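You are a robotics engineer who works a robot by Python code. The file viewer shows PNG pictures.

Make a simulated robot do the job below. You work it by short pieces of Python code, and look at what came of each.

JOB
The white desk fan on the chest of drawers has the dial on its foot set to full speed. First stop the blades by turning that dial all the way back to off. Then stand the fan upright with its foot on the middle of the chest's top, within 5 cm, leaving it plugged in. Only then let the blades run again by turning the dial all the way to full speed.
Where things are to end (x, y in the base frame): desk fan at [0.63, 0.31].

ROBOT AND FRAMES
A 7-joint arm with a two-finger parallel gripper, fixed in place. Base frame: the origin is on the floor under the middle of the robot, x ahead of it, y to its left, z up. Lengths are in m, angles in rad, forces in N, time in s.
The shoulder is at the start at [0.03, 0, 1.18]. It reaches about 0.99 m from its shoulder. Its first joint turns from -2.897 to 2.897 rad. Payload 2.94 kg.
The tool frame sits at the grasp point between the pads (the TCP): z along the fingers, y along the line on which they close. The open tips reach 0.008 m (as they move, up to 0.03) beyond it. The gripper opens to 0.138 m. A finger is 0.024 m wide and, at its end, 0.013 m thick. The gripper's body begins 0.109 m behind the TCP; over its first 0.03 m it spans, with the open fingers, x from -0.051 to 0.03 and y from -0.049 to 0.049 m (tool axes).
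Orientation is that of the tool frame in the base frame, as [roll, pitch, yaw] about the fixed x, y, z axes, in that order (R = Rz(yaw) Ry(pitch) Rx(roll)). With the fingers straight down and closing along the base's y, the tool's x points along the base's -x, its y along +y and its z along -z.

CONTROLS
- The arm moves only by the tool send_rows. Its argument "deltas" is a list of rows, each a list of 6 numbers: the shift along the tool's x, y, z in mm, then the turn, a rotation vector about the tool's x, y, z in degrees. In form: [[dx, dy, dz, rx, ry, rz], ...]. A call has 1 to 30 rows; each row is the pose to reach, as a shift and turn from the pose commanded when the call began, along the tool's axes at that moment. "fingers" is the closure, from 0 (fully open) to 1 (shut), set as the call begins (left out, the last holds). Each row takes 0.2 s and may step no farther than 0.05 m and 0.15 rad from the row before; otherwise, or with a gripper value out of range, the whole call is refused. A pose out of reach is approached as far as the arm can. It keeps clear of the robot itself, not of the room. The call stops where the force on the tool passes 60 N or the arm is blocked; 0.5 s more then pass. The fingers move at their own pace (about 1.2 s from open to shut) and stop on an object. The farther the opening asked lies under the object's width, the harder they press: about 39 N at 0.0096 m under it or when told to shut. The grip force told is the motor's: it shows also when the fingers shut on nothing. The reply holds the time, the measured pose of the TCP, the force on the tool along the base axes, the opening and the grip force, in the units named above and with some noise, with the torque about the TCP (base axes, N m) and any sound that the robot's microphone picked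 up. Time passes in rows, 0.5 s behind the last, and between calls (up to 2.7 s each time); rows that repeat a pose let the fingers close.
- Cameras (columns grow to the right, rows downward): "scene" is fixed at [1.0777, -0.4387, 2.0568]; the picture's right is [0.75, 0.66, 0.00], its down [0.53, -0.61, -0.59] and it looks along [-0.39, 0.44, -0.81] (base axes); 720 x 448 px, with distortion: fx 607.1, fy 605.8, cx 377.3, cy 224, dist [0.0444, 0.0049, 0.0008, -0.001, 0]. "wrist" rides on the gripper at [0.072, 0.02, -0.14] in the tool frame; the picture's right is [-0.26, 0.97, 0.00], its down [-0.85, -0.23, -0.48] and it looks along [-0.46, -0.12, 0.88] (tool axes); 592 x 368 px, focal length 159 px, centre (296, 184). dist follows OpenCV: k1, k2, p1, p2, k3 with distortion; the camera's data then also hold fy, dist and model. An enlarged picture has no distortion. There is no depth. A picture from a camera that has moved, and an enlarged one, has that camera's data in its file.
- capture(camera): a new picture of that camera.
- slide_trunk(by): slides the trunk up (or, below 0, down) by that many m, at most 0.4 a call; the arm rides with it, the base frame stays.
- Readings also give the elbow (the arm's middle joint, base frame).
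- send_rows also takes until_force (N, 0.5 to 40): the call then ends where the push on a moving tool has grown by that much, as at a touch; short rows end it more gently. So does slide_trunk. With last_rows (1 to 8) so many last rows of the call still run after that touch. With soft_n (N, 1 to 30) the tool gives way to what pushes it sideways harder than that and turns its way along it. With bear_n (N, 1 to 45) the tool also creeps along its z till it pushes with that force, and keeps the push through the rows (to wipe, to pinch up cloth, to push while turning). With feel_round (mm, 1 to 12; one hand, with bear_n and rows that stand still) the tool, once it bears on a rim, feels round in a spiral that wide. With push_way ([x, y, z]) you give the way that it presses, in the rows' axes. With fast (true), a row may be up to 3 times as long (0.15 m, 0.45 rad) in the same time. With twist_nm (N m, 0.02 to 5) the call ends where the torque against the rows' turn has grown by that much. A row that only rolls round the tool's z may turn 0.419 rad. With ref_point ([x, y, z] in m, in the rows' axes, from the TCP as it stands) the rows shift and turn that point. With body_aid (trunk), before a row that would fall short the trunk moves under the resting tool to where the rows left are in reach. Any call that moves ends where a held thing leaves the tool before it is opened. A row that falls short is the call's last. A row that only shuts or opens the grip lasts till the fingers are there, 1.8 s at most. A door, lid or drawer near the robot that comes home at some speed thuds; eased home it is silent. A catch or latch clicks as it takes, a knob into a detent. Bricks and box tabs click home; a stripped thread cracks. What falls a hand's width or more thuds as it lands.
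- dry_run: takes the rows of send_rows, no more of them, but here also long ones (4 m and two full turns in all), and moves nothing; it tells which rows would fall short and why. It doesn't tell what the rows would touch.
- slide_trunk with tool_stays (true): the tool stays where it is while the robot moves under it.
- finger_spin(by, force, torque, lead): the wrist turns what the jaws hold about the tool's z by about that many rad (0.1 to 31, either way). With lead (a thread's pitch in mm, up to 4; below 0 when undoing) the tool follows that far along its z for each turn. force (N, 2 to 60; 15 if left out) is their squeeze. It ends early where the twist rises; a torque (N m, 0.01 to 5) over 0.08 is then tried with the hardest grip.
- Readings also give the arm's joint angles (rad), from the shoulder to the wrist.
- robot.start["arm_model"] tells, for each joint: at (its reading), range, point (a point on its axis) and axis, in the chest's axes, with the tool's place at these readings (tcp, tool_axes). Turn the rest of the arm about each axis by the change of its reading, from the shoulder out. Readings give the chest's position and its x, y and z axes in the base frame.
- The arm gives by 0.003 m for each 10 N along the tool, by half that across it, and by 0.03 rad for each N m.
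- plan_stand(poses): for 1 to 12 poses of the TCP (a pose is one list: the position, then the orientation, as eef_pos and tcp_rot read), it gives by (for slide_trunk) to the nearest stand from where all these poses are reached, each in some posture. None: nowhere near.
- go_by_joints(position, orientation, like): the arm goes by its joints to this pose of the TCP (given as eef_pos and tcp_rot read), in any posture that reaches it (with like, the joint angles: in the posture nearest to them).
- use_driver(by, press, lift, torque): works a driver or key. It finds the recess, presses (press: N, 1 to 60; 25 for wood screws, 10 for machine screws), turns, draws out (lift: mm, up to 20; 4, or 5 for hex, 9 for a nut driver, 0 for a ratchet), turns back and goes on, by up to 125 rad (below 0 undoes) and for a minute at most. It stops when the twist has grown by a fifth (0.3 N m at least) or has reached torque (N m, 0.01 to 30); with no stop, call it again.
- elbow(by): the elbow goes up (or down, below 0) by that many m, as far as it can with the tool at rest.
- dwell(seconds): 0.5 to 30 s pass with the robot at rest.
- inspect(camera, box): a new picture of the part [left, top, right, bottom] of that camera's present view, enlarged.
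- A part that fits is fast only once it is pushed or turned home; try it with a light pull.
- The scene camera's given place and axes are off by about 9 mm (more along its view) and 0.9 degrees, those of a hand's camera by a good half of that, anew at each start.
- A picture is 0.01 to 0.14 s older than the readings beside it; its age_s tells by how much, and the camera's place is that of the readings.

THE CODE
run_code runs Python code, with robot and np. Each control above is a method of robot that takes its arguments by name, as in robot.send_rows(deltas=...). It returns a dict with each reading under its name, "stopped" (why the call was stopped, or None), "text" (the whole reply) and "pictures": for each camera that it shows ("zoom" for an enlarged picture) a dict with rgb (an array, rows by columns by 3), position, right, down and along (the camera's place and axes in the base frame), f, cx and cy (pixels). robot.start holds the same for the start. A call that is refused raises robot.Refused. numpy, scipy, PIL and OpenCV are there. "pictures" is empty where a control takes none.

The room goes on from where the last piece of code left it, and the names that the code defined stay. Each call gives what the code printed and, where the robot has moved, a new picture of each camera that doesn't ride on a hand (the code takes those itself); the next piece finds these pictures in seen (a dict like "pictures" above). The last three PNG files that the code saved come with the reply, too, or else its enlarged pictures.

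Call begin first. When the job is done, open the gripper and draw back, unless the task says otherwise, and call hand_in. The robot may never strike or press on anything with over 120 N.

Request:
begin()

```text
The code runs in /workdir/runs/start0.
t: 0.0
eef_pos: [0.3851, 0.1976, 1.1654]
tcp_rot: [-3.141, -0.001, 3.141]
contact_force: [-0.6, 0.6, -0.4]
ft_torque: [-0.02, 0.0, -0.02]
gripper_width: 0.138
grasp_force: 0.1
joint angles: [-0.531, 0.096, -0.026, 1.857, 0.003, 1.189, 0.504]
elbow: [0.0883, 0.033, 1.537]
trunk travel left (down, up): [-0.4, 0.054]
chest position: [-0.0004, 0.0011, 1.1798]
chest axes: [[1.0, 0.0002, 0.0], [-0.0002, 1.0, 0.0], [0.0, 0.0, 1.0]]
at 0 s; pictures: scene
```

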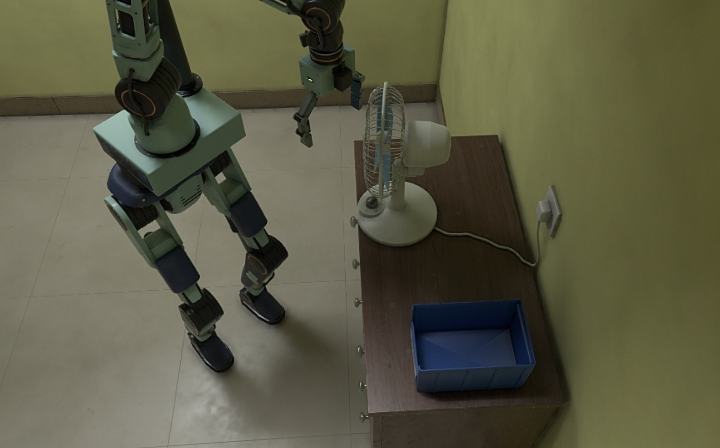

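```python
import json
s=robot.start
for k,v in s.items():
    if k!='pictures': print(k,v)
for k,v in s['pictures'].items():
    print(k,{a:b for a,b in v.items() if a!='rgb'})
from PIL import Image
def save(p,name,sc=1):
    im=Image.fromarray(np.asarray(p['rgb']).astype(np.uint8))
    if sc!=1: im=im.resize((int(im.width*sc),int(im.height*sc)),Image.LANCZOS)
    im.save(name)
r=robot.capture(camera='wrist'); w=r['pictures']['wrist']; save(w,'w.png',2)
print({a:b for a,b in w.items() if a!='rgb'})
r=robot.inspect(camera='scene',box=[320,70,500,260]); z=r['pictures']['zoom']; save(z,'z1.png')
print({a:b for a,b in z.items() if a!='rgb'},z['rgb'].shape)
r=robot.inspect(camera='scene',box=[320,120,620,448]); z2=r['pictures']['zoom']; save(z2,'z2.png')
```

```text
stopped None
text t: 0.0
eef_pos: [0.3851, 0.1976, 1.1654]
tcp_rot: [-3.141, -0.001, 3.141]
contact_force: [-0.6, 0.6, -0.4]
ft_torque: [-0.02, 0.0, -0.02]
gripper_width: 0.138
grasp_force: 0.1
joint angles: [-0.531, 0.096, -0.026, 1.857, 0.003, 1.189, 0.504]
elbow: [0.0883, 0.033, 1.537]
trunk travel left (down, up): [-0.4, 0.054]
chest position: [-0.0004, 0.0011, 1.1798]
chest axes: [[1.0, 0.0002, 0.0], [-0.0002, 1.0, 0.0], [0.0, 0.0, 1.0]]
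t 0.0
eef_pos [0.3851, 0.1976, 1.1654]
tcp_rot [-3.141, -0.001, 3.141]
contact_force [-0.6, 0.6, -0.4]
ft_torque [-0.02, 0.0, -0.02]
gripper_width 0.138
grasp_force 0.1
joint angles [-0.531, 0.096, -0.026, 1.857, 0.003, 1.189, 0.504]
elbow [0.0883, 0.033, 1.537]
trunk travel left (down, up) [-0.4, 0.054]
chest position [-0.0004, 0.0011, 1.1798]
chest axes [[1.0, 0.0002, 0.0], [-0.0002, 1.0, 0.0], [0.0, 0.0, 1.0]]
arm_model {'at': [-0.53093, 0.09582, -0.02583, 1.85738, 0.00262, 1.18822, 0.50423], 'range': [[-2.86234, 2.86234], [-1.46608, 2.05949], [-2.56563, 2.56563], [0.03491, 2.56563], [-2.86234, 2.86234], [-2.00713, 2.00713], [-3.00197, 3.00197]], 'point': [[0.03, 0.0, -0.14], [0.03, 0.0, 0.0], [0.0389, 0.0052, 0.1075], [0.0895, 0.0339, 0.3551], [0.1916, 0.0904, 0.345], [0.3849, 0.1971, 0.2562], [0.3849, 0.1971, 0.1862]], 'axis': [[0.0, 0.0, -1.0], [-0.5064, 0.8623, 0.0], [0.0826, 0.0485, 0.9954], [-0.4841, 0.875, -0.0025], [0.8122, 0.4483, -0.3733], [-0.4832, 0.8755, 0.0], [0.0001, 0.0, -1.0]], 'slides': [False, False, False, False, False, False, False], 'tcp': [0.385, 0.1971, -0.0158], 'tool_axes': [[-1.0, -0.0001, -0.0001], [-0.0001, 1.0, 0.0], [0.0001, 0.0, -1.0]]}
scene {'position': array([ 1.0777, -0.4387,  2.0568]), 'right': array([0.7535, 0.6575, 0.    ]), 'down': array([ 0.5307, -0.6082, -0.5902]), 'along': array([-0.388 ,  0.4447, -0.8072]), 'f': 607.1, 'cx': 377.3, 'cy': 224.0, 'fy': 605.8, 'dist': array([ 0.0444,  0.0049,  0.0008, -0.001 ,  0.    ]), 'model': 'radial', 'age_s': 0.111}
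wrist {'position': array([0.3118, 0.2172, 1.3036]), 'right': array([ 2.626e-01,  9.649e-01, -7.000e-04]), 'down': array([ 0.8481, -0.2305,  0.4772]), 'along': array([ 0.4602, -0.1258, -0.8789]), 'f': 159.4, 'cx': 296.0, 'cy': 184.0, 'age_s': 0.09}
{'position': array([0.3118, 0.2171, 1.3036]), 'right': array([ 2.628e-01,  9.649e-01, -7.000e-04]), 'down': array([ 0.848 , -0.2307,  0.4772]), 'along': array([ 0.4602, -0.1259, -0.8789]), 'f': 159.4, 'cx': 296.0, 'cy': 184.0, 'age_s': 0.114}
{'position': array([ 1.0777, -0.4387,  2.0568]), 'right': array([0.7535, 0.6575, 0.    ]), 'down': array([ 0.5307, -0.6082, -0.5902]), 'along': array([-0.388 ,  0.4447, -0.8072]), 'f': 1437.6, 'cx': 282.5, 'cy': 364.5, 'age_s': 0.112} (450, 720, 3)
at 3 s; pictures: w.png, z1.png, z2.png
```

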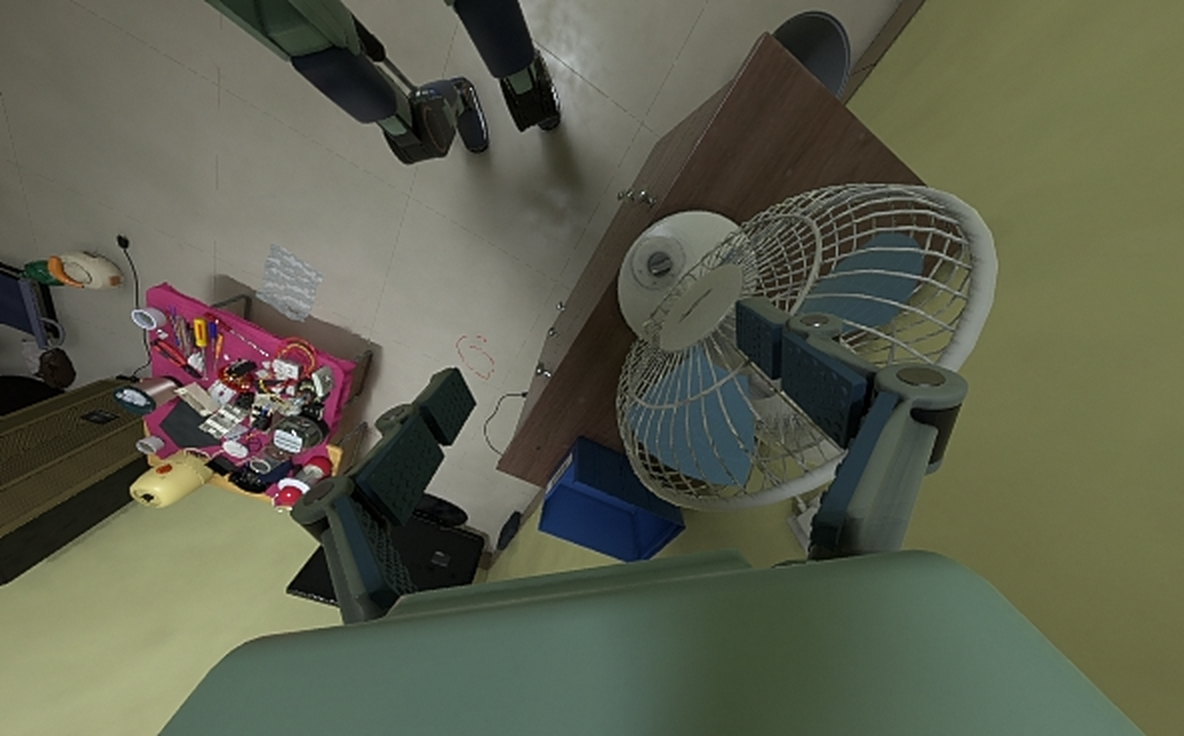

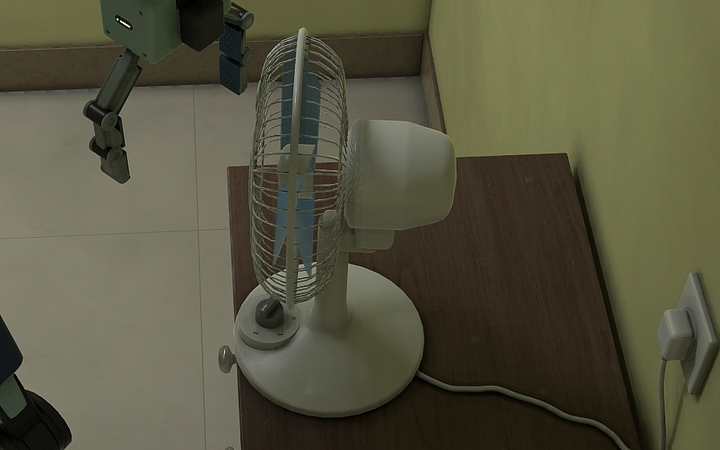

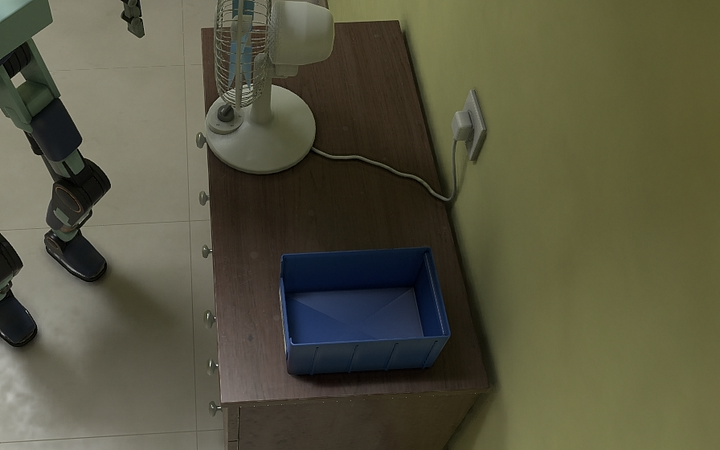

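```python
r=robot.inspect(camera='scene',box=[345,180,405,230]); zd=r['pictures']['zoom']; save(zd,'z1.png',1.5)
r=robot.inspect(camera='wrist',box=[300,95,380,175]); zw=r['pictures']['zoom']; save(zw,'z2.png',1.5)
r=robot.inspect(camera='scene',box=[345,110,465,250]); zb=r['pictures']['zoom']; save(zb,'z3.png',1.5)
for p in (zd,zw,zb): print({a:b for a,b in p.items() if a!='rgb'},p['rgb'].shape)
```

```text
{'position': array([ 1.0777, -0.4387,  2.0568]), 'right': array([0.7535, 0.6575, 0.    ]), 'down': array([ 0.5307, -0.6082, -0.5902]), 'along': array([-0.388 ,  0.4447, -0.8072]), 'f': 5446.2, 'cx': 380.4, 'cy': 395.6, 'age_s': 0.103} (450, 720, 3)
{'position': array([0.3118, 0.2171, 1.3036]), 'right': array([ 2.628e-01,  9.649e-01, -7.000e-04]), 'down': array([ 0.848 , -0.2307,  0.4772]), 'along': array([ 0.4602, -0.1259, -0.8789]), 'f': 733.3, 'cx': 93.6, 'cy': 409.4, 'age_s': 0.116} (368, 592, 3)
{'position': array([ 1.0777, -0.4387,  2.0568]), 'right': array([0.7535, 0.6575, 0.    ]), 'down': array([ 0.5307, -0.6082, -0.5902]), 'along': array([-0.388 ,  0.4447, -0.8072]), 'f': 1949.7, 'cx': 270.9, 'cy': 366.3, 'age_s': 0.1} (450, 720, 3)
at 6 s; pictures: z1.png, z2.png, z3.png
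```

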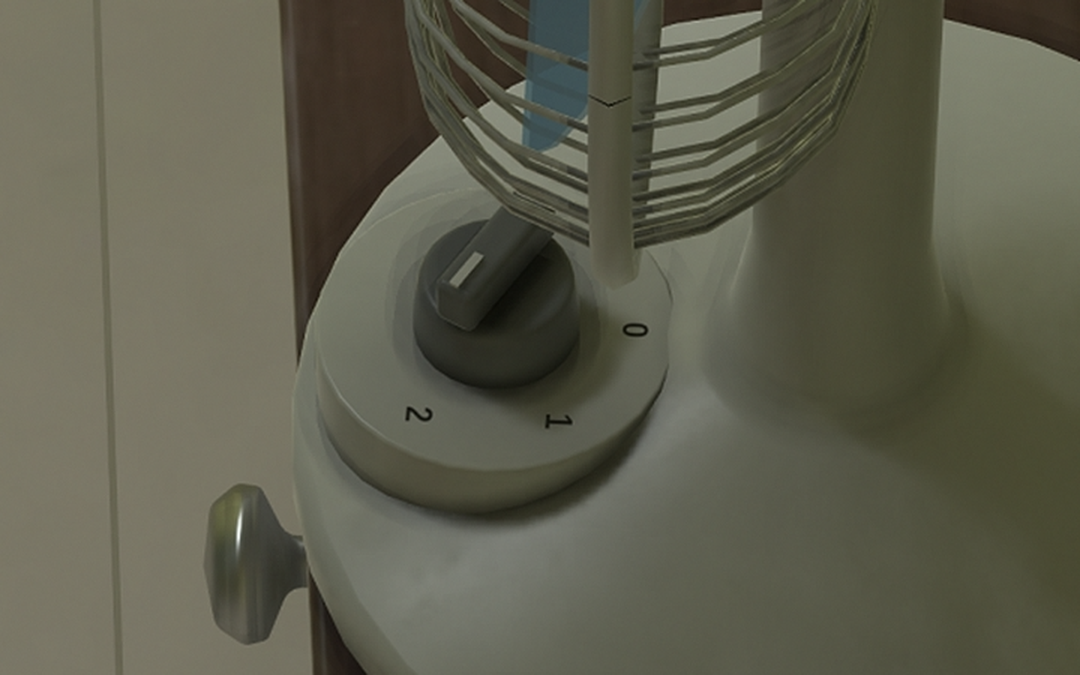

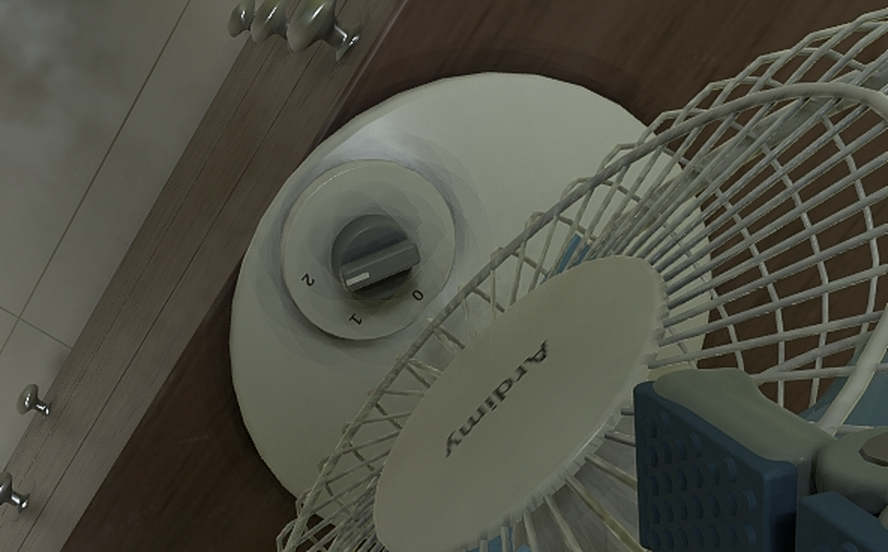

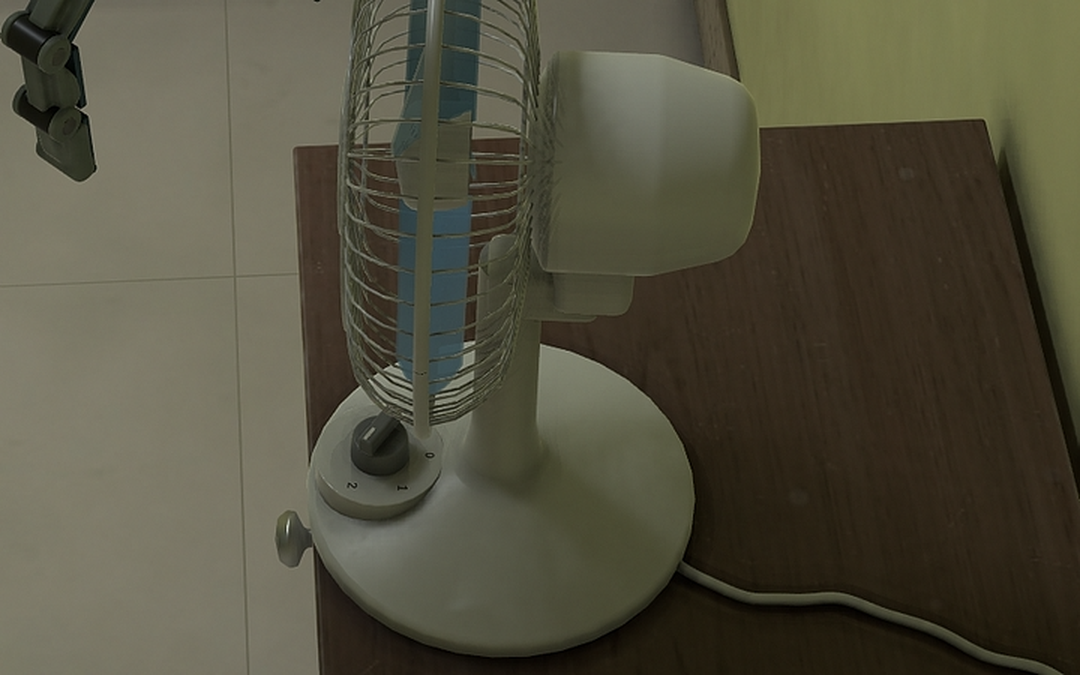

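```python
import cv2
from scipy.spatial.transform import Rotation as Rot
np.set_printoptions(precision=4,suppress=True)
def ray(p,u,v,sc=1):
    u=(u+0.5)/sc-0.5; v=(v+0.5)/sc-0.5
    if 'dist' in p and p.get('dist') is not None:
        K=np.array([[p['f'],0,p['cx']],[0,p.get('fy',p['f']),p['cy']],[0,0,1]])
        x,y=cv2.undistortPoints(np.array([[[u,v]]],float),K,np.array(p['dist'],float))[0,0]
    else:
        x=(u-p['cx'])/p['f']; y=(v-p['cy'])/p['f']
    d=np.array(p['right'])*x+np.array(p['down'])*y+np.array(p['along'])
    return np.array(p['position']),d/np.linalg.norm(d)
def tri(*rays):
    A=np.zeros((3,3));b=np.zeros(3)
    for o,d in rays:
        M=np.eye(3)-np.outer(d,d);A+=M;b+=M@o
    x=np.linalg.solve(A,b)
    return x,[round(float(np.linalg.norm((np.eye(3)-np.outer(d,d))@(x-o))),4) for o,d in rays]
def onz(r,z):
    o,d=r; return o+d*(z-o[2])/d[2]
def proj(p,X,sc=1):
    X=np.atleast_2d(X)-np.array(p['position'])
    c=np.stack([X@p['right'],X@p['down'],X@p['along']],1)
    if p.get('dist') is not None:
        K=np.array([[p['f'],0,p['cx']],[0,p.get('fy',p['f']),p['cy']],[0,0,1]])
        uv=cv2.projectPoints(c,np.zeros(3),np.zeros(3),K,np.array(p['dist'],float))[0][:,0]
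    else:
        uv=np.stack([c[:,0]/c[:,2]*p['f']+p['cx'],c[:,1]/c[:,2]*p['f']+p['cy']],1)
    return (uv+0.5)*sc-0.5
S0=robot.start['pictures']['scene']
print('mark',tri(ray(zd,467,268,1.5),ray(zw,358,279,1.5)))
for n,a,b in [('0',(635,330),(418,295)),('1',(558,422),(355,320)),('2',(418,414),(308,280))]:
    print(n,tri(ray(zd,*a,1.5),ray(zw,*b,1.5)))
print('corner far-left',tri(ray(zb,294,147,1.5),ray(w,767,32,2)))
print('corner near-left',tri(ray(z2,221,403),ray(w,497,467,2)))
```

```text
mark (array([0.4267, 0.278 , 0.8381]), [0.0005, 0.0005])
0 (array([0.4469, 0.3052, 0.8105]), [0.0014, 0.0014])
1 (array([0.4506, 0.2771, 0.8113]), [0.0006, 0.0006])
2 (array([0.4285, 0.2609, 0.8106]), [0.0001, 0.0001])
corner far-left (array([0.193 , 0.4742, 0.7453]), [0.0036, 0.0036])
corner near-left (array([ 0.7736, -0.1259,  0.7824]), [0.0047, 0.0047])
at 6 s; pictures: none, as the robot has not moved
```

```python
for zt in (0.75,0.76,0.77):
    C=[onz(ray(zb,294,147,1.5),zt),onz(ray(zb,985,120,1.5),zt),onz(ray(z2,487,390),zt),onz(ray(z2,221,403),zt)]
    print(zt,np.array(C),np.mean(C,0))
    print(' wrist',onz(ray(w,767,32,2),zt),onz(ray(w,497,467,2),zt))
def fitc(P):
    P=np.array(P)[:,:2];A=np.c_[2*P,np.ones(len(P))];b=(P**2).sum(1)
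    s=np.linalg.lstsq(A,b,rcond=None)[0];return s[:2],np.sqrt(s[2]+s[:2]@s[:2])
for zt in (0.76,0.77,0.78):
    print(zt,fitc([onz(ray(zb,*q,1.5),zt) for q in [(308,490),(330,420),(560,347),(620,372),(675,430),(695,500),(680,565),(620,625),(510,655),(400,632),(340,580)]]),
     fitc([onz(ray(zw,*q,1.5),zt) for q in [(230,330),(250,240),(320,145),(410,88),(490,72),(590,90),(640,120),(245,430),(290,490)]]))
print('bin',[onz(ray(z2,*q),0.87) for q in [(281,254),(429,247),(451,335),(287,345)]],[onz(ray(z2,*q),0.76) for q in [(288,374),(431,367)]])
print('cord',[onz(ray(z2,*q),0.765) for q in [(313,149),(360,158),(420,180),(450,200)]])
```

```text
0.75 [[ 0.1955  0.467   0.75  ]
 [ 0.5028  0.7658  0.75  ]
 [ 1.0742  0.18    0.75  ]
 [ 0.7688 -0.1142  0.75  ]] [0.6353 0.3247 0.75  ]
 wrist [0.1953 0.4756 0.75  ] [ 0.799 -0.151  0.75 ]
0.76 [[ 0.2022  0.4601  0.76  ]
 [ 0.5072  0.7566  0.76  ]
 [ 1.0742  0.1753  0.76  ]
 [ 0.7712 -0.1167  0.76  ]] [0.6387 0.3188 0.76  ]
 wrist [0.1974 0.4709 0.76  ] [ 0.7902 -0.1444  0.76  ]
0.77 [[ 0.209   0.4532  0.77  ]
 [ 0.5116  0.7474  0.77  ]
 [ 1.0743  0.1706  0.77  ]
 [ 0.7736 -0.1192  0.77  ]] [0.6421 0.313  0.77  ]
 wrist [0.1995 0.4663 0.77  ] [ 0.7814 -0.1377  0.77  ]
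0.76 (array([0.4678, 0.3411]), np.float64(0.10932201136272841)) (array([0.4861, 0.335 ]), np.float64(0.11630281256287477))
0.77 (array([0.4725, 0.3351]), np.float64(0.10847899770323785)) (array([0.4829, 0.3328]), np.float64(0.11416332005803818))
0.78 (array([0.4772, 0.3291]), np.float64(0.10763598404374701)) (array([0.4797, 0.3306]), np.float64(0.11202382755320307))
bin [array([0.7096, 0.0996, 0.87  ]), array([0.8813, 0.2664, 0.87  ]), array([0.9896, 0.1611, 0.87  ]), array([ 0.8134, -0.0137,  0.87  ])] [array([ 0.8208, -0.0112,  0.76  ]), array([0.9867, 0.1489, 0.76  ])]
cord [array([0.5802, 0.3625, 0.765 ]), array([0.66  , 0.4043, 0.765 ]), array([0.7733, 0.437 , 0.765 ]), array([0.8389, 0.4362, 0.765 ])]
at 6 s; pictures: none, as the robot has not moved
```

```python
def Rof(rpy): return Rot.from_euler('xyz',rpy).as_matrix()
def rpyof(R): return Rot.from_matrix(R).as_euler('xyz')
st={'p':np.array(s['eef_pos']),'R':Rof(s['tcp_rot']),'last':s}
def show(r):
    print('t',r['t'],'pos',np.array(r['eef_pos']),'rot',np.array(r['tcp_rot']),'F',r['contact_force'],'T',r['ft_torque'],'w',r['gripper_width'],'g',r['grasp_force'],'stop',r['stopped'])
    print('   q',r['joint angles'],'elbow',r['elbow'],'trunk',r.get('trunk travel left (down, up)'))
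    for l in r['text'].split('\n'):
        if not any(l.startswith(k) for k in ('t:','eef_pos','tcp_rot','contact_force','ft_torque','gripper_width','grasp_force','joint angles','elbow','trunk travel','chest ')): print('   >>',l)
def sync(r=None):
    r=r or st['last']; st['p']=np.array(r['eef_pos']); st['R']=Rof(r['tcp_rot'])
def rowof(p,R):
    return list(map(float,np.r_[st['R'].T@(np.array(p)-st['p'])*1000,np.degrees(Rot.from_matrix(st['R'].T@R).as_rotvec())]))
def path(p,R,step=0.03,astep=0.1,p0=None,R0=None):
    p0=st['p'] if p0 is None else p0; R0=st['R'] if R0 is None else R0
    p=np.array(p,float); rv=Rot.from_matrix(R0.T@R).as_rotvec()
    n=int(max(1,np.ceil(np.linalg.norm(p-p0)/step),np.ceil(np.linalg.norm(rv)/astep)))
    return [(p0+(p-p0)*k/n,R0@Rot.from_rotvec(rv*k/n).as_matrix()) for k in range(1,n+1)]
def run(poses,quiet=False,**kw):
    for i in range(0,len(poses),30):
        ch=poses[i:i+30]
        r=robot.send_rows(deltas=[rowof(*q) for q in ch],**kw); st['last']=r
        if r['stopped'] or np.linalg.norm(np.array(r['eef_pos'])-ch[-1][0])>0.015:
            sync(r); print('!! stopped/short'); show(r); return r
        st['p'],st['R']=np.array(ch[-1][0]),ch[-1][1]
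    if not quiet: show(r)
    return r
def move(p,R=None,step=0.03,astep=0.1,**kw):
    return run(path(p,st['R'] if R is None else R,step,astep),**kw)
def dry(poses):
    r=robot.dry_run(deltas=[rowof(*q) for q in poses]); print(r['text']); return r
def Rtool(az,tilt,roll=0):
    # fingers point along azimuth az (deg), tilted from straight down by tilt; camera side (tool x) below/behind
    a,t=np.radians([az,tilt])
    zt=np.array([np.cos(a)*np.sin(t),np.sin(a)*np.sin(t),-np.cos(t)]); y=np.array([-np.sin(a),np.cos(a),0]); x=np.cross(y,zt)
    return np.c_[x,y,zt]@Rot.from_euler('z',roll,degrees=True).as_matrix()
def cap(name='w.png',sc=2):
    p=robot.capture(camera='wrist')['pictures']['wrist']; save(p,name,sc); return p
def zoom(cam,box,name,sc=1.5):
    p=robot.inspect(camera=cam,box=box)['pictures']['zoom']; save(p,name,sc); return p
print(Rtool(0,0))
P=path([0.33,0.14,1.165],st['R'])
P2=path([0.33,0.17,1.0],Rtool(44,35),p0=P[-1][0],R0=P[-1][1])
dry(P+P2)
```

```text
[[-1.  0.  0.]
 [ 0.  1.  0.]
 [ 0.  0. -1.]]
would fall short: row 10, 11, 12, 13 (row 10: joint 4 at its end (1 is at the shoulder); short by 0.009 m and 0.052 rad; the last pose is in reach with the trunk moved by -0.15 m; with body_aid the robot looks for a place from which the rows are in reach)
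at 8 s; pictures: scene
```

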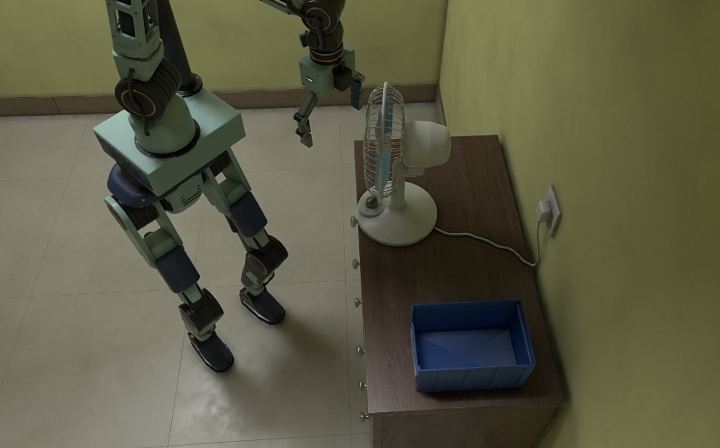

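```python
AM=s['arm_model']; q0=np.array(AM['at']); RNG=np.array(AM['range']); PT=np.array(AM['point']); AX=np.array(AM['axis']); AX/=np.linalg.norm(AX,axis=1)[:,None]
def fk(q,cz=1.18):
    R=np.eye(3);t=np.zeros(3);pts=[]
    for i in range(7):
        pts.append(R@PT[i]+t)
        Ri=Rot.from_rotvec(AX[i]*(q[i]-q0[i])).as_matrix(); ti=PT[i]-Ri@PT[i]
        t=R@ti+t;R=R@Ri
    o=np.array([0,0,cz])
    return R@np.array(AM['tcp'])+t+o,R@np.array(AM['tool_axes']).T,np.array(pts)+o
from scipy.optimize import least_squares
def ik(p,R,qi,cz=1.18):
    def f(q):
        a,b,_=fk(q,cz);return np.r_[a-p,0.3*Rot.from_matrix(b@R.T).as_rotvec(),0.002*(q-qi)]
    o=least_squares(f,np.clip(qi,RNG[:,0]+1e-3,RNG[:,1]-1e-3),bounds=(RNG[:,0],RNG[:,1]));return o.x,np.linalg.norm(o.fun[:6])
print(fk(q0))
for q4 in (2.565,2.2,1.86):
    q=q0.copy();q[3]=q4;pp=fk(q)[2];print(q4,np.linalg.norm(pp[5]-pp[1]))
D=np.array([0.428,0.286,0.828])
for cz in (1.23,1.18,1.05,0.9):
  for az in (14,44,74):
    for tl in (30,45):
        q,e=ik(D,Rtool(az,tl),q0,cz);print(cz,az,tl,q,round(e,4))
```

```text
(array([0.385 , 0.1971, 1.1642]), array([[-1.    , -0.0001,  0.0001],
       [-0.0001,  1.    ,  0.    ],
       [-0.0001,  0.    , -1.    ]]), array([[0.03  , 0.    , 1.04  ],
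       [0.03  , 0.    , 1.18  ],
       [0.0389, 0.0052, 1.2875],
       [0.0895, 0.0339, 1.5351],
       [0.1916, 0.0904, 1.525 ],
       [0.3849, 0.1971, 1.4362],
       [0.3849, 0.1971, 1.3662]]))
2.565 0.2675899124083298
2.2 0.38309822869352306
1.86 0.47935111468792685
1.23 14 30 [-1.0143  0.98   -0.2678  2.1326  0.2474 -0.3864  0.4165] 0.0001
1.23 14 45 [-1.1423  1.1103 -0.2792  2.2033  0.4504 -0.7694  0.4196] 0.0001
1.23 44 30 [-0.604   0.9477 -0.0377  2.1667 -0.249  -0.5033  0.0729] 0.0001
1.23 44 45 [-0.5745  1.0777 -0.0405  2.2534 -0.2118 -0.9777 -0.0065] 0.0001
1.23 74 30 [-0.1422  0.9978  0.2886  2.0526 -0.8659 -0.2637 -0.1474] 0.0
1.23 74 45 [-0.0508  1.1004  0.2369  2.0879 -0.9673 -0.6192 -0.2096] 0.0001
1.18 14 30 [-1.0542  0.8394 -0.3196  2.193   0.2338 -0.3015  0.4056] 0.0
1.18 14 45 [-1.157   0.9561 -0.3079  2.2853  0.4486 -0.7087  0.3699] 0.0001
1.18 44 30 [-0.5856  0.7969 -0.0192  2.2281 -0.2752 -0.4131  0.0898] 0.0001
1.18 44 45 [-0.5639  0.9169 -0.0325  2.3377 -0.2252 -0.901   0.    ] 0.0001
1.18 74 30 [-0.0183  0.8908  0.4358  2.1112 -0.8755 -0.1437 -0.1503] 0.0
1.18 74 45 [-0.0151  0.9598  0.2828  2.1656 -1.0129 -0.5663 -0.1303] 0.0001
1.05 14 30 [-1.2794  0.5055 -0.5895  2.2517  0.0259  0.006   0.543 ] 0.0001
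1.05 14 45 [-1.3184  0.5548 -0.5125  2.4012  0.5413 -0.4378  0.1431] 0.0001
1.05 44 30 [-0.3941  0.4212  0.1931  2.2879 -0.3844 -0.079   0.1733] 0.0
1.05 44 45 [-0.5171  0.4711  0.0144  2.458  -0.3009 -0.5787  0.0797] 0.0001
1.05 74 30 [ 0.3408  0.68    0.8916  2.1677 -0.4935  0.1951 -0.4816] 0.0001
1.05 74 45 [ 0.5467  0.8368  0.9642  2.2736 -0.9548 -0.0735 -0.2265] 0.0001
0.9 14 30 [-0.7454  0.1052  0.0157  2.1366 -0.5471  0.4977  0.948 ] 0.0001
0.9 14 45 [-0.7246  0.0699  0.1264  2.3355 -1.4667  0.4241  1.9067] 0.0002
0.9 44 30 [-0.4553  0.0778  0.1171  2.1709  0.2379  0.3885 -0.3953] 0.0001
0.9 44 45 [-0.6145  0.0237 -0.0853  2.3884  1.8005  0.1745 -1.973 ] 0.0007
0.9 74 30 [-0.2245  0.171   0.1989  2.0564  0.6129  0.6605 -1.3189] 0.0001
0.9 74 45 [-0.2591  0.1648  0.0279  2.2129  1.2196  0.6843 -1.9709] 0.0001
at 8 s; pictures: none, as the robot has not moved
```

```python
P=path([0.35,0.14,1.165],st['R'])
P2=path([0.33,0.17,1.05],Rtool(44,5),p0=P[-1][0],R0=P[-1][1])
r=dry(P+P2)
if 'would fall short' not in r['text']:
    run(P+P2); w1=cap('w1.png')
```

```text
every row is in reach
t 13.2 pos [0.3279 0.1694 1.0474] rot [-3.14   0.089 -2.37 ] F [-0.8, 0.8, -0.1] T [0.01, 0.03, -0.02] w 0.138 g 0.1 stop None
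   q [-0.52, 0.035, -0.024, 2.309, 0.037, 0.712, -0.304] elbow [0.0688, 0.0208, 1.5343] trunk [-0.4, 0.054]
   >> joints allow a turn about the tool's z of: [3.316, -2.618]
at 14 s; pictures: scene, w1.png
```

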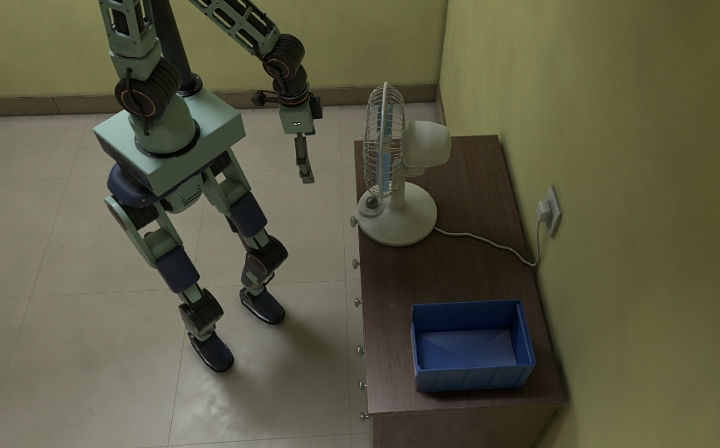

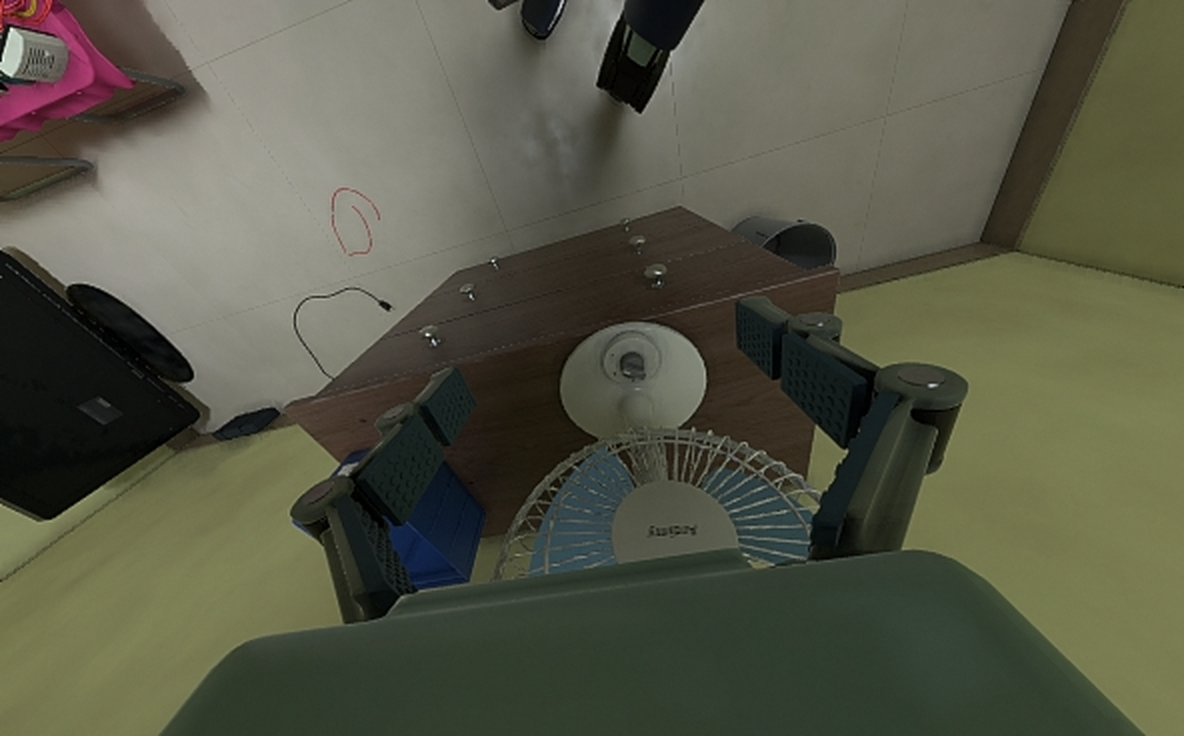

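```python
zw1=zoom('wrist',[270,150,370,230],'z1.png',2)
zw1b=zoom('wrist',[240,190,420,300],'z2.png',2)
P=path([0.34,0.19,0.9],Rtool(44,25))
r=dry(P)
if 'would fall short' not in r['text']:
    run(P); w2=cap('w2.png')
```

```text
would fall short: row 6 (row 6: joint 4 at its end (1 is at the shoulder); short by 0.025 m and 0.07 rad; the last pose is in reach with the trunk moved by -0.15 m; with body_aid the robot looks for a place from which the rows are in reach)
at 17 s; pictures: scene, z1.png, z2.png
```

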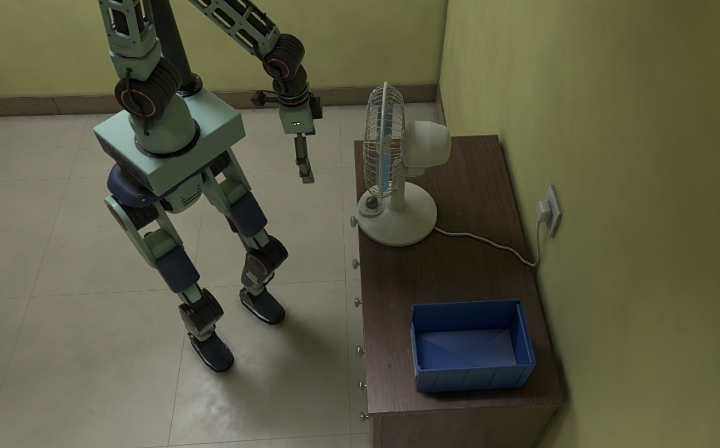

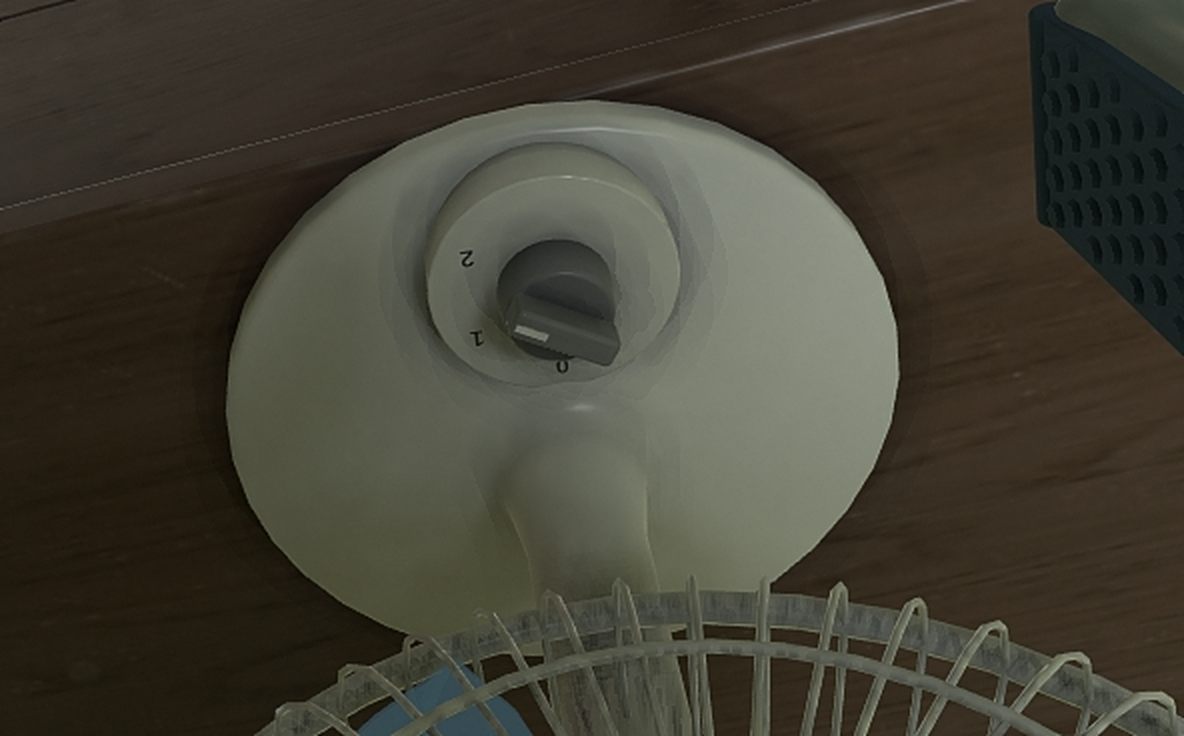

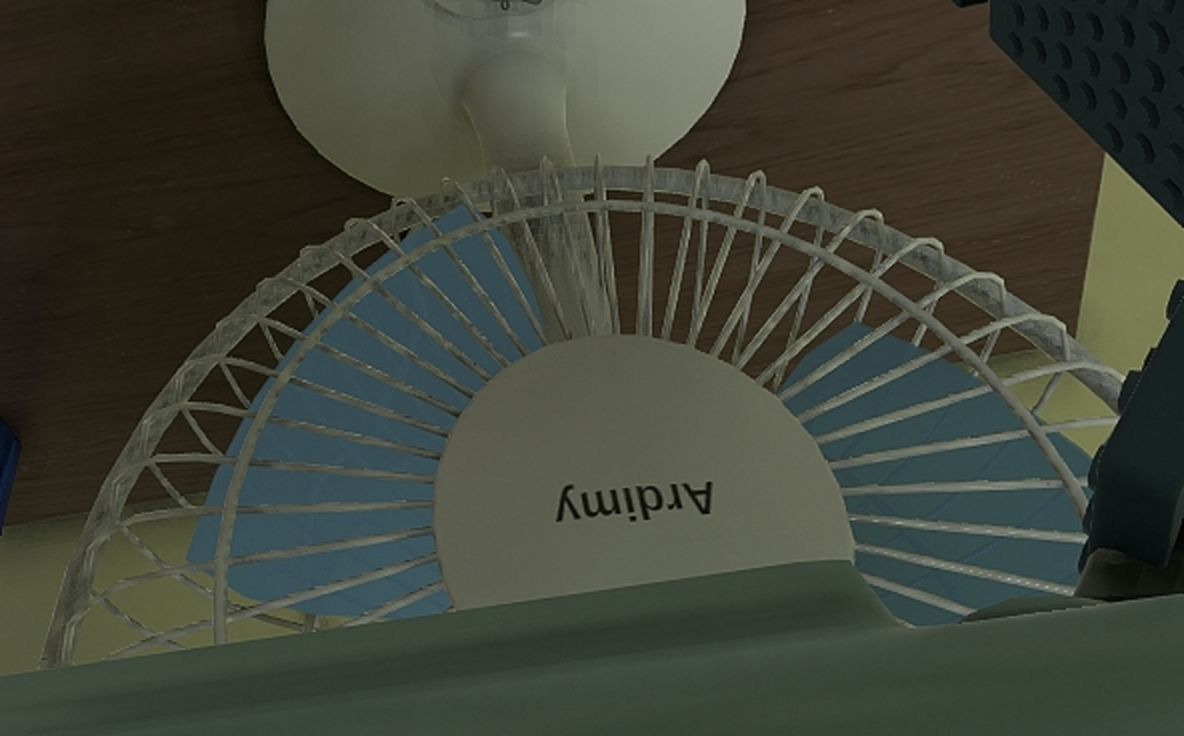

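```python
print('mark',tri(ray(zd,467,268,1.5),ray(zw,358,279,1.5),ray(zw1,531,334,2)))
N=[]
for n,a,b,c in [('0',(635,330),(418,295),(562,366)),('1',(558,422),(355,320),(477,338)),('2',(418,414),(308,280),(467,258))]:
    x=tri(ray(zd,*a,1.5),ray(zw,*b,1.5),ray(zw1,*c,2));N.append(x[0]);print(n,x, tri(ray(zw,*b,1.5),ray(zw1,*c,2)))
c,rr=fitc(N);print(c,rr,[np.degrees(np.arctan2(*(x[:2]-c)[::-1])) for x in N])
print('A',tri(ray(zw,545,350,1.5),ray(zw1b,700,497,2)),'y',tri(ray(zw,451,445,1.5),ray(zw1b,567,505,2)))
# guard rim fit
rimrays=[ray(zw1b,*q,2) for q in [(60,650),(100,535),(165,420),(270,295),(410,212),(530,182),(670,180),(790,205),(900,250),(1020,320),(1100,385)]]
rimrays+=[ray(z,*q) for q in [(302,32),(298,80),(295,130),(293,190),(292,250),(291,298)]]
rimrays+=[ray(w,*q,2) for q in [(945,200),(978,235),(985,275),(972,330),(820,472),(770,495),(720,502),(680,496)]]
def ring(x,n=720):
    c=x[:3];az,el,r=x[3:6];nn=np.array([np.cos(az)*np.cos(el),np.sin(az)*np.cos(el),np.sin(el)])
    a=np.cross([0,0,1],nn);a/=np.linalg.norm(a);b=np.cross(nn,a);t=np.linspace(0,2*np.pi,n)
    return c+r*(np.outer(np.cos(t),a)+np.outer(np.sin(t),b))
def res(x):
    Pn=ring(x,3000);o=[]
    for oo,d in rimrays:
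        V=Pn-oo;o.append(np.min(np.linalg.norm(V-np.outer(V@d,d),axis=1)))
    return np.array(o)
o=least_squares(res,[0.44,0.3,1.08,np.radians(44),0,0.13],diff_step=1e-3,x_scale=[1,1,1,5,5,1]);print(o.x,np.degrees(o.x[3:5]),o.fun)
RIM=o.x
```

```text
mark (array([0.4281, 0.2782, 0.8436]), [0.0033, 0.0024, 0.0044])
0 (array([0.4481, 0.3052, 0.8161]), [0.0042, 0.002, 0.0046]) (array([0.4421, 0.3021, 0.8322]), [0.0006, 0.0006])
1 (array([0.4517, 0.2775, 0.8161]), [0.0032, 0.0021, 0.0042]) (array([0.4452, 0.2748, 0.8326]), [0.0004, 0.0004])
2 (array([0.4297, 0.2613, 0.815 ]), [0.0026, 0.0023, 0.0039]) (array([0.4239, 0.2587, 0.8318]), [0.0005, 0.0005])
[0.4267 0.2884] 0.027279104591723894 [np.float64(38.24495766129287), np.float64(-23.421880160002562), np.float64(-83.60997260273074)]
A (array([0.3975, 0.284 , 1.0662]), [0.0017, 0.0017]) y (array([0.4133, 0.262 , 1.0657]), [0.0008, 0.0008])
[0.4504 0.3091 1.0549 0.6376 0.0252 0.1372] [36.5319  1.4415] [0.002  0.0002 0.0016 0.0002 0.0001 0.0001 0.0001 0.0004 0.001  0.0006
 0.0007 0.0004 0.0005 0.0008 0.0011 0.0009 0.0023 0.0028 0.0002 0.0004
 0.0001 0.0014 0.0002 0.0001 0.0002]
at 17 s; pictures: none, as the robot has not moved
```

```python
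def hold(n=3,**kw): return run([(st['p'],st['R'])]*n,**kw)
def box_around(p,X,h):
    u,v=proj(p,X)[0];return [int(u-h),int(v-h),int(u+h),int(v+h)]
za=zoom('scene',[240,60,370,200],'z1.png',1.5)
r=hold(6,fingers=0.72)
zc=zoom('scene',[240,60,370,200],'z2.png',1.5)
wf=cap('w1.png')
print(proj(zc,st['p'],1.5),proj(zc,st['p']+0.03*st['R'][:,2],1.5),proj(wf,[r['eef_pos'],r['eef_pos']+0.03*st['R'][:,2]],2))
```

```text
t 21.6 pos [0.3283 0.1695 1.0476] rot [ 3.141  0.089 -2.371] F [0.0, 0.7, -0.5] T [-0.02, 0.04, -0.03] w 0.0382 g 0.0 stop None
   q [-0.52, 0.033, -0.024, 2.309, 0.038, 0.712, -0.302] elbow [0.0688, 0.0208, 1.5343] trunk [-0.4, 0.054]
   >> mean force: [-0.01, -0.06, -0.14]
   >> joints allow a turn about the tool's z of: [3.316, -2.618]
[[539.7363 422.593 ]] [[551.2372 465.726 ]] [[591.8242 364.1952]
 [591.9664 339.9023]]
at 23 s; pictures: scene, z1.png, z2.png, w1.png
```

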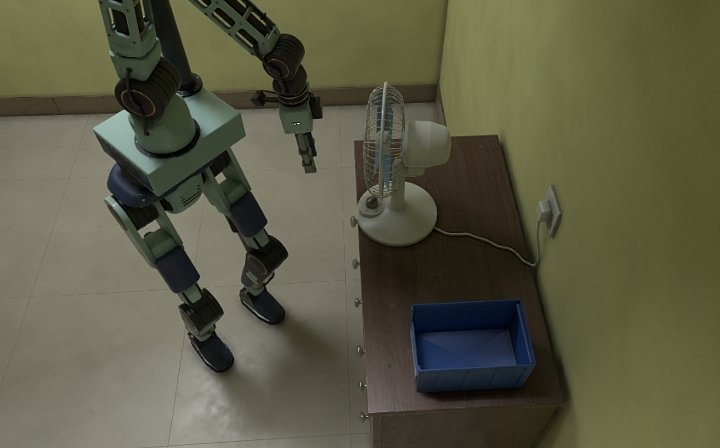

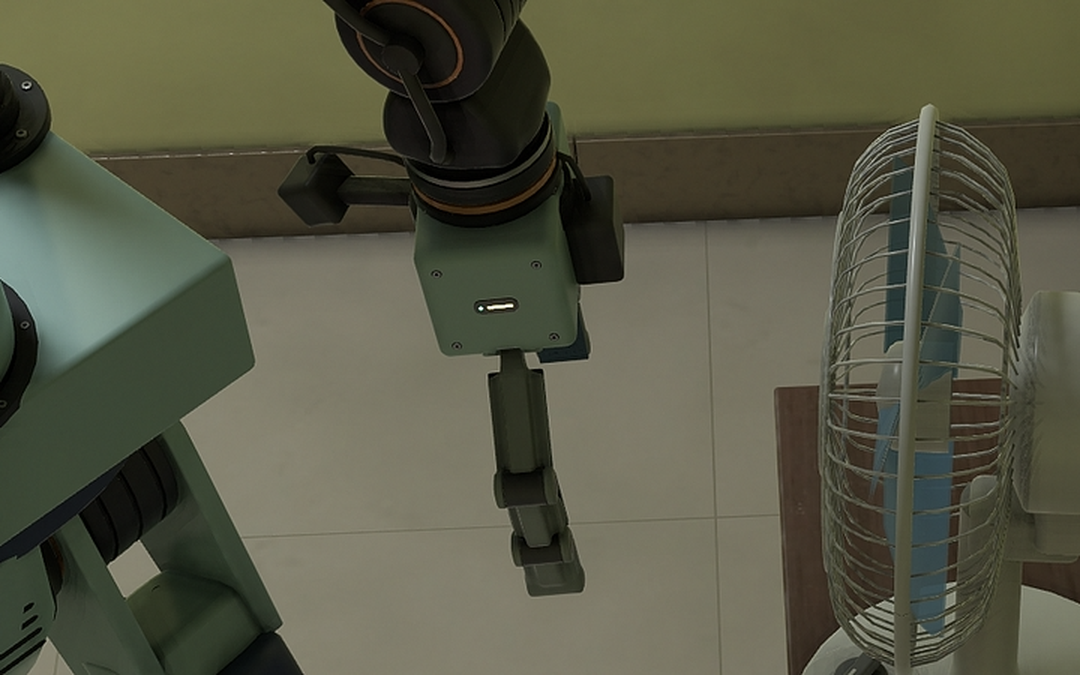

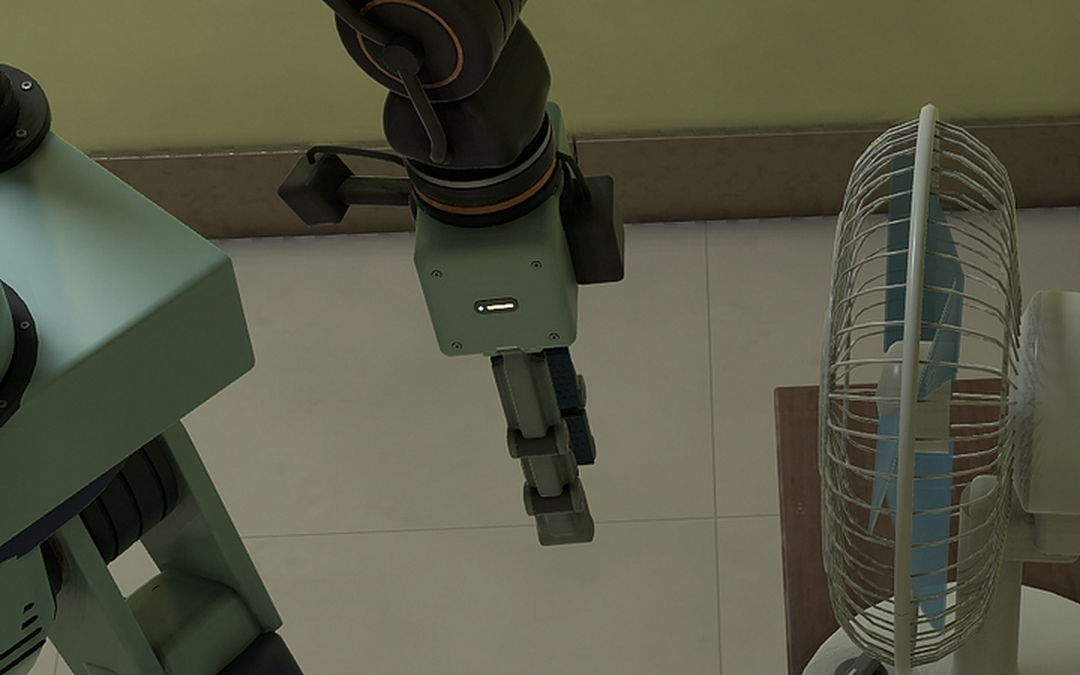

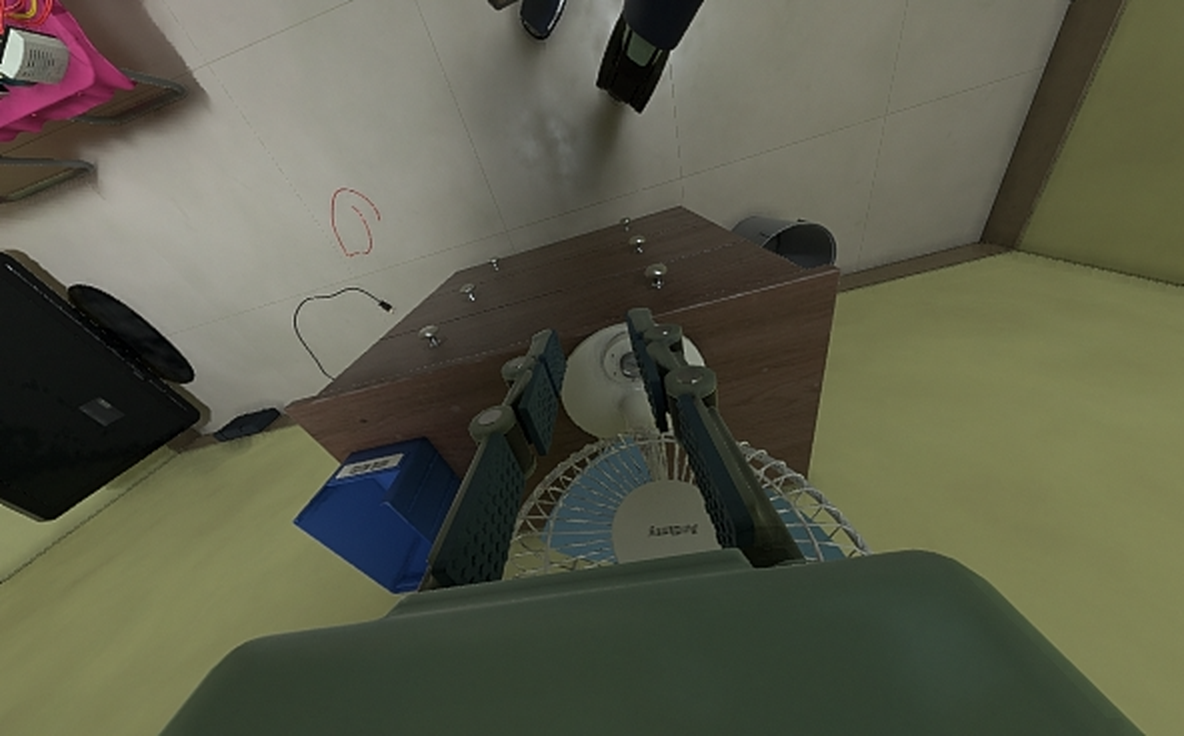

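```python
zf=zoom('wrist',[250,145,350,215],'z1.png',2)
def toolpts(r,L): return np.array(r['eef_pos'])+np.array(L)@Rof(r['tcp_rot']).T
r=st['last']
for zt in (0.02,0.025,0.03):
    print(zt,proj(zf,toolpts(r,[[.012,-.0191,zt],[-.012,-.0191,zt],[.012,.0191,zt],[-.012,.0191,zt]]),2).round().tolist())
print('open',proj(w1,toolpts(r,[[.012,-.069,.008],[-.012,-.069,.008],[.012,.069,.008],[-.012,.069,.008]]),2).round().tolist())
```

```text
0.02 [[337.0, 241.0], [408.0, 437.0], [701.0, 147.0], [751.0, 355.0]]
0.025 [[342.0, 222.0], [412.0, 415.0], [697.0, 130.0], [746.0, 334.0]]
0.03 [[348.0, 205.0], [415.0, 394.0], [693.0, 114.0], [742.0, 315.0]]
open [[459.0, 368.0], [478.0, 405.0], [727.0, 300.0], [730.0, 346.0]]
at 25 s; pictures: z1.png
```

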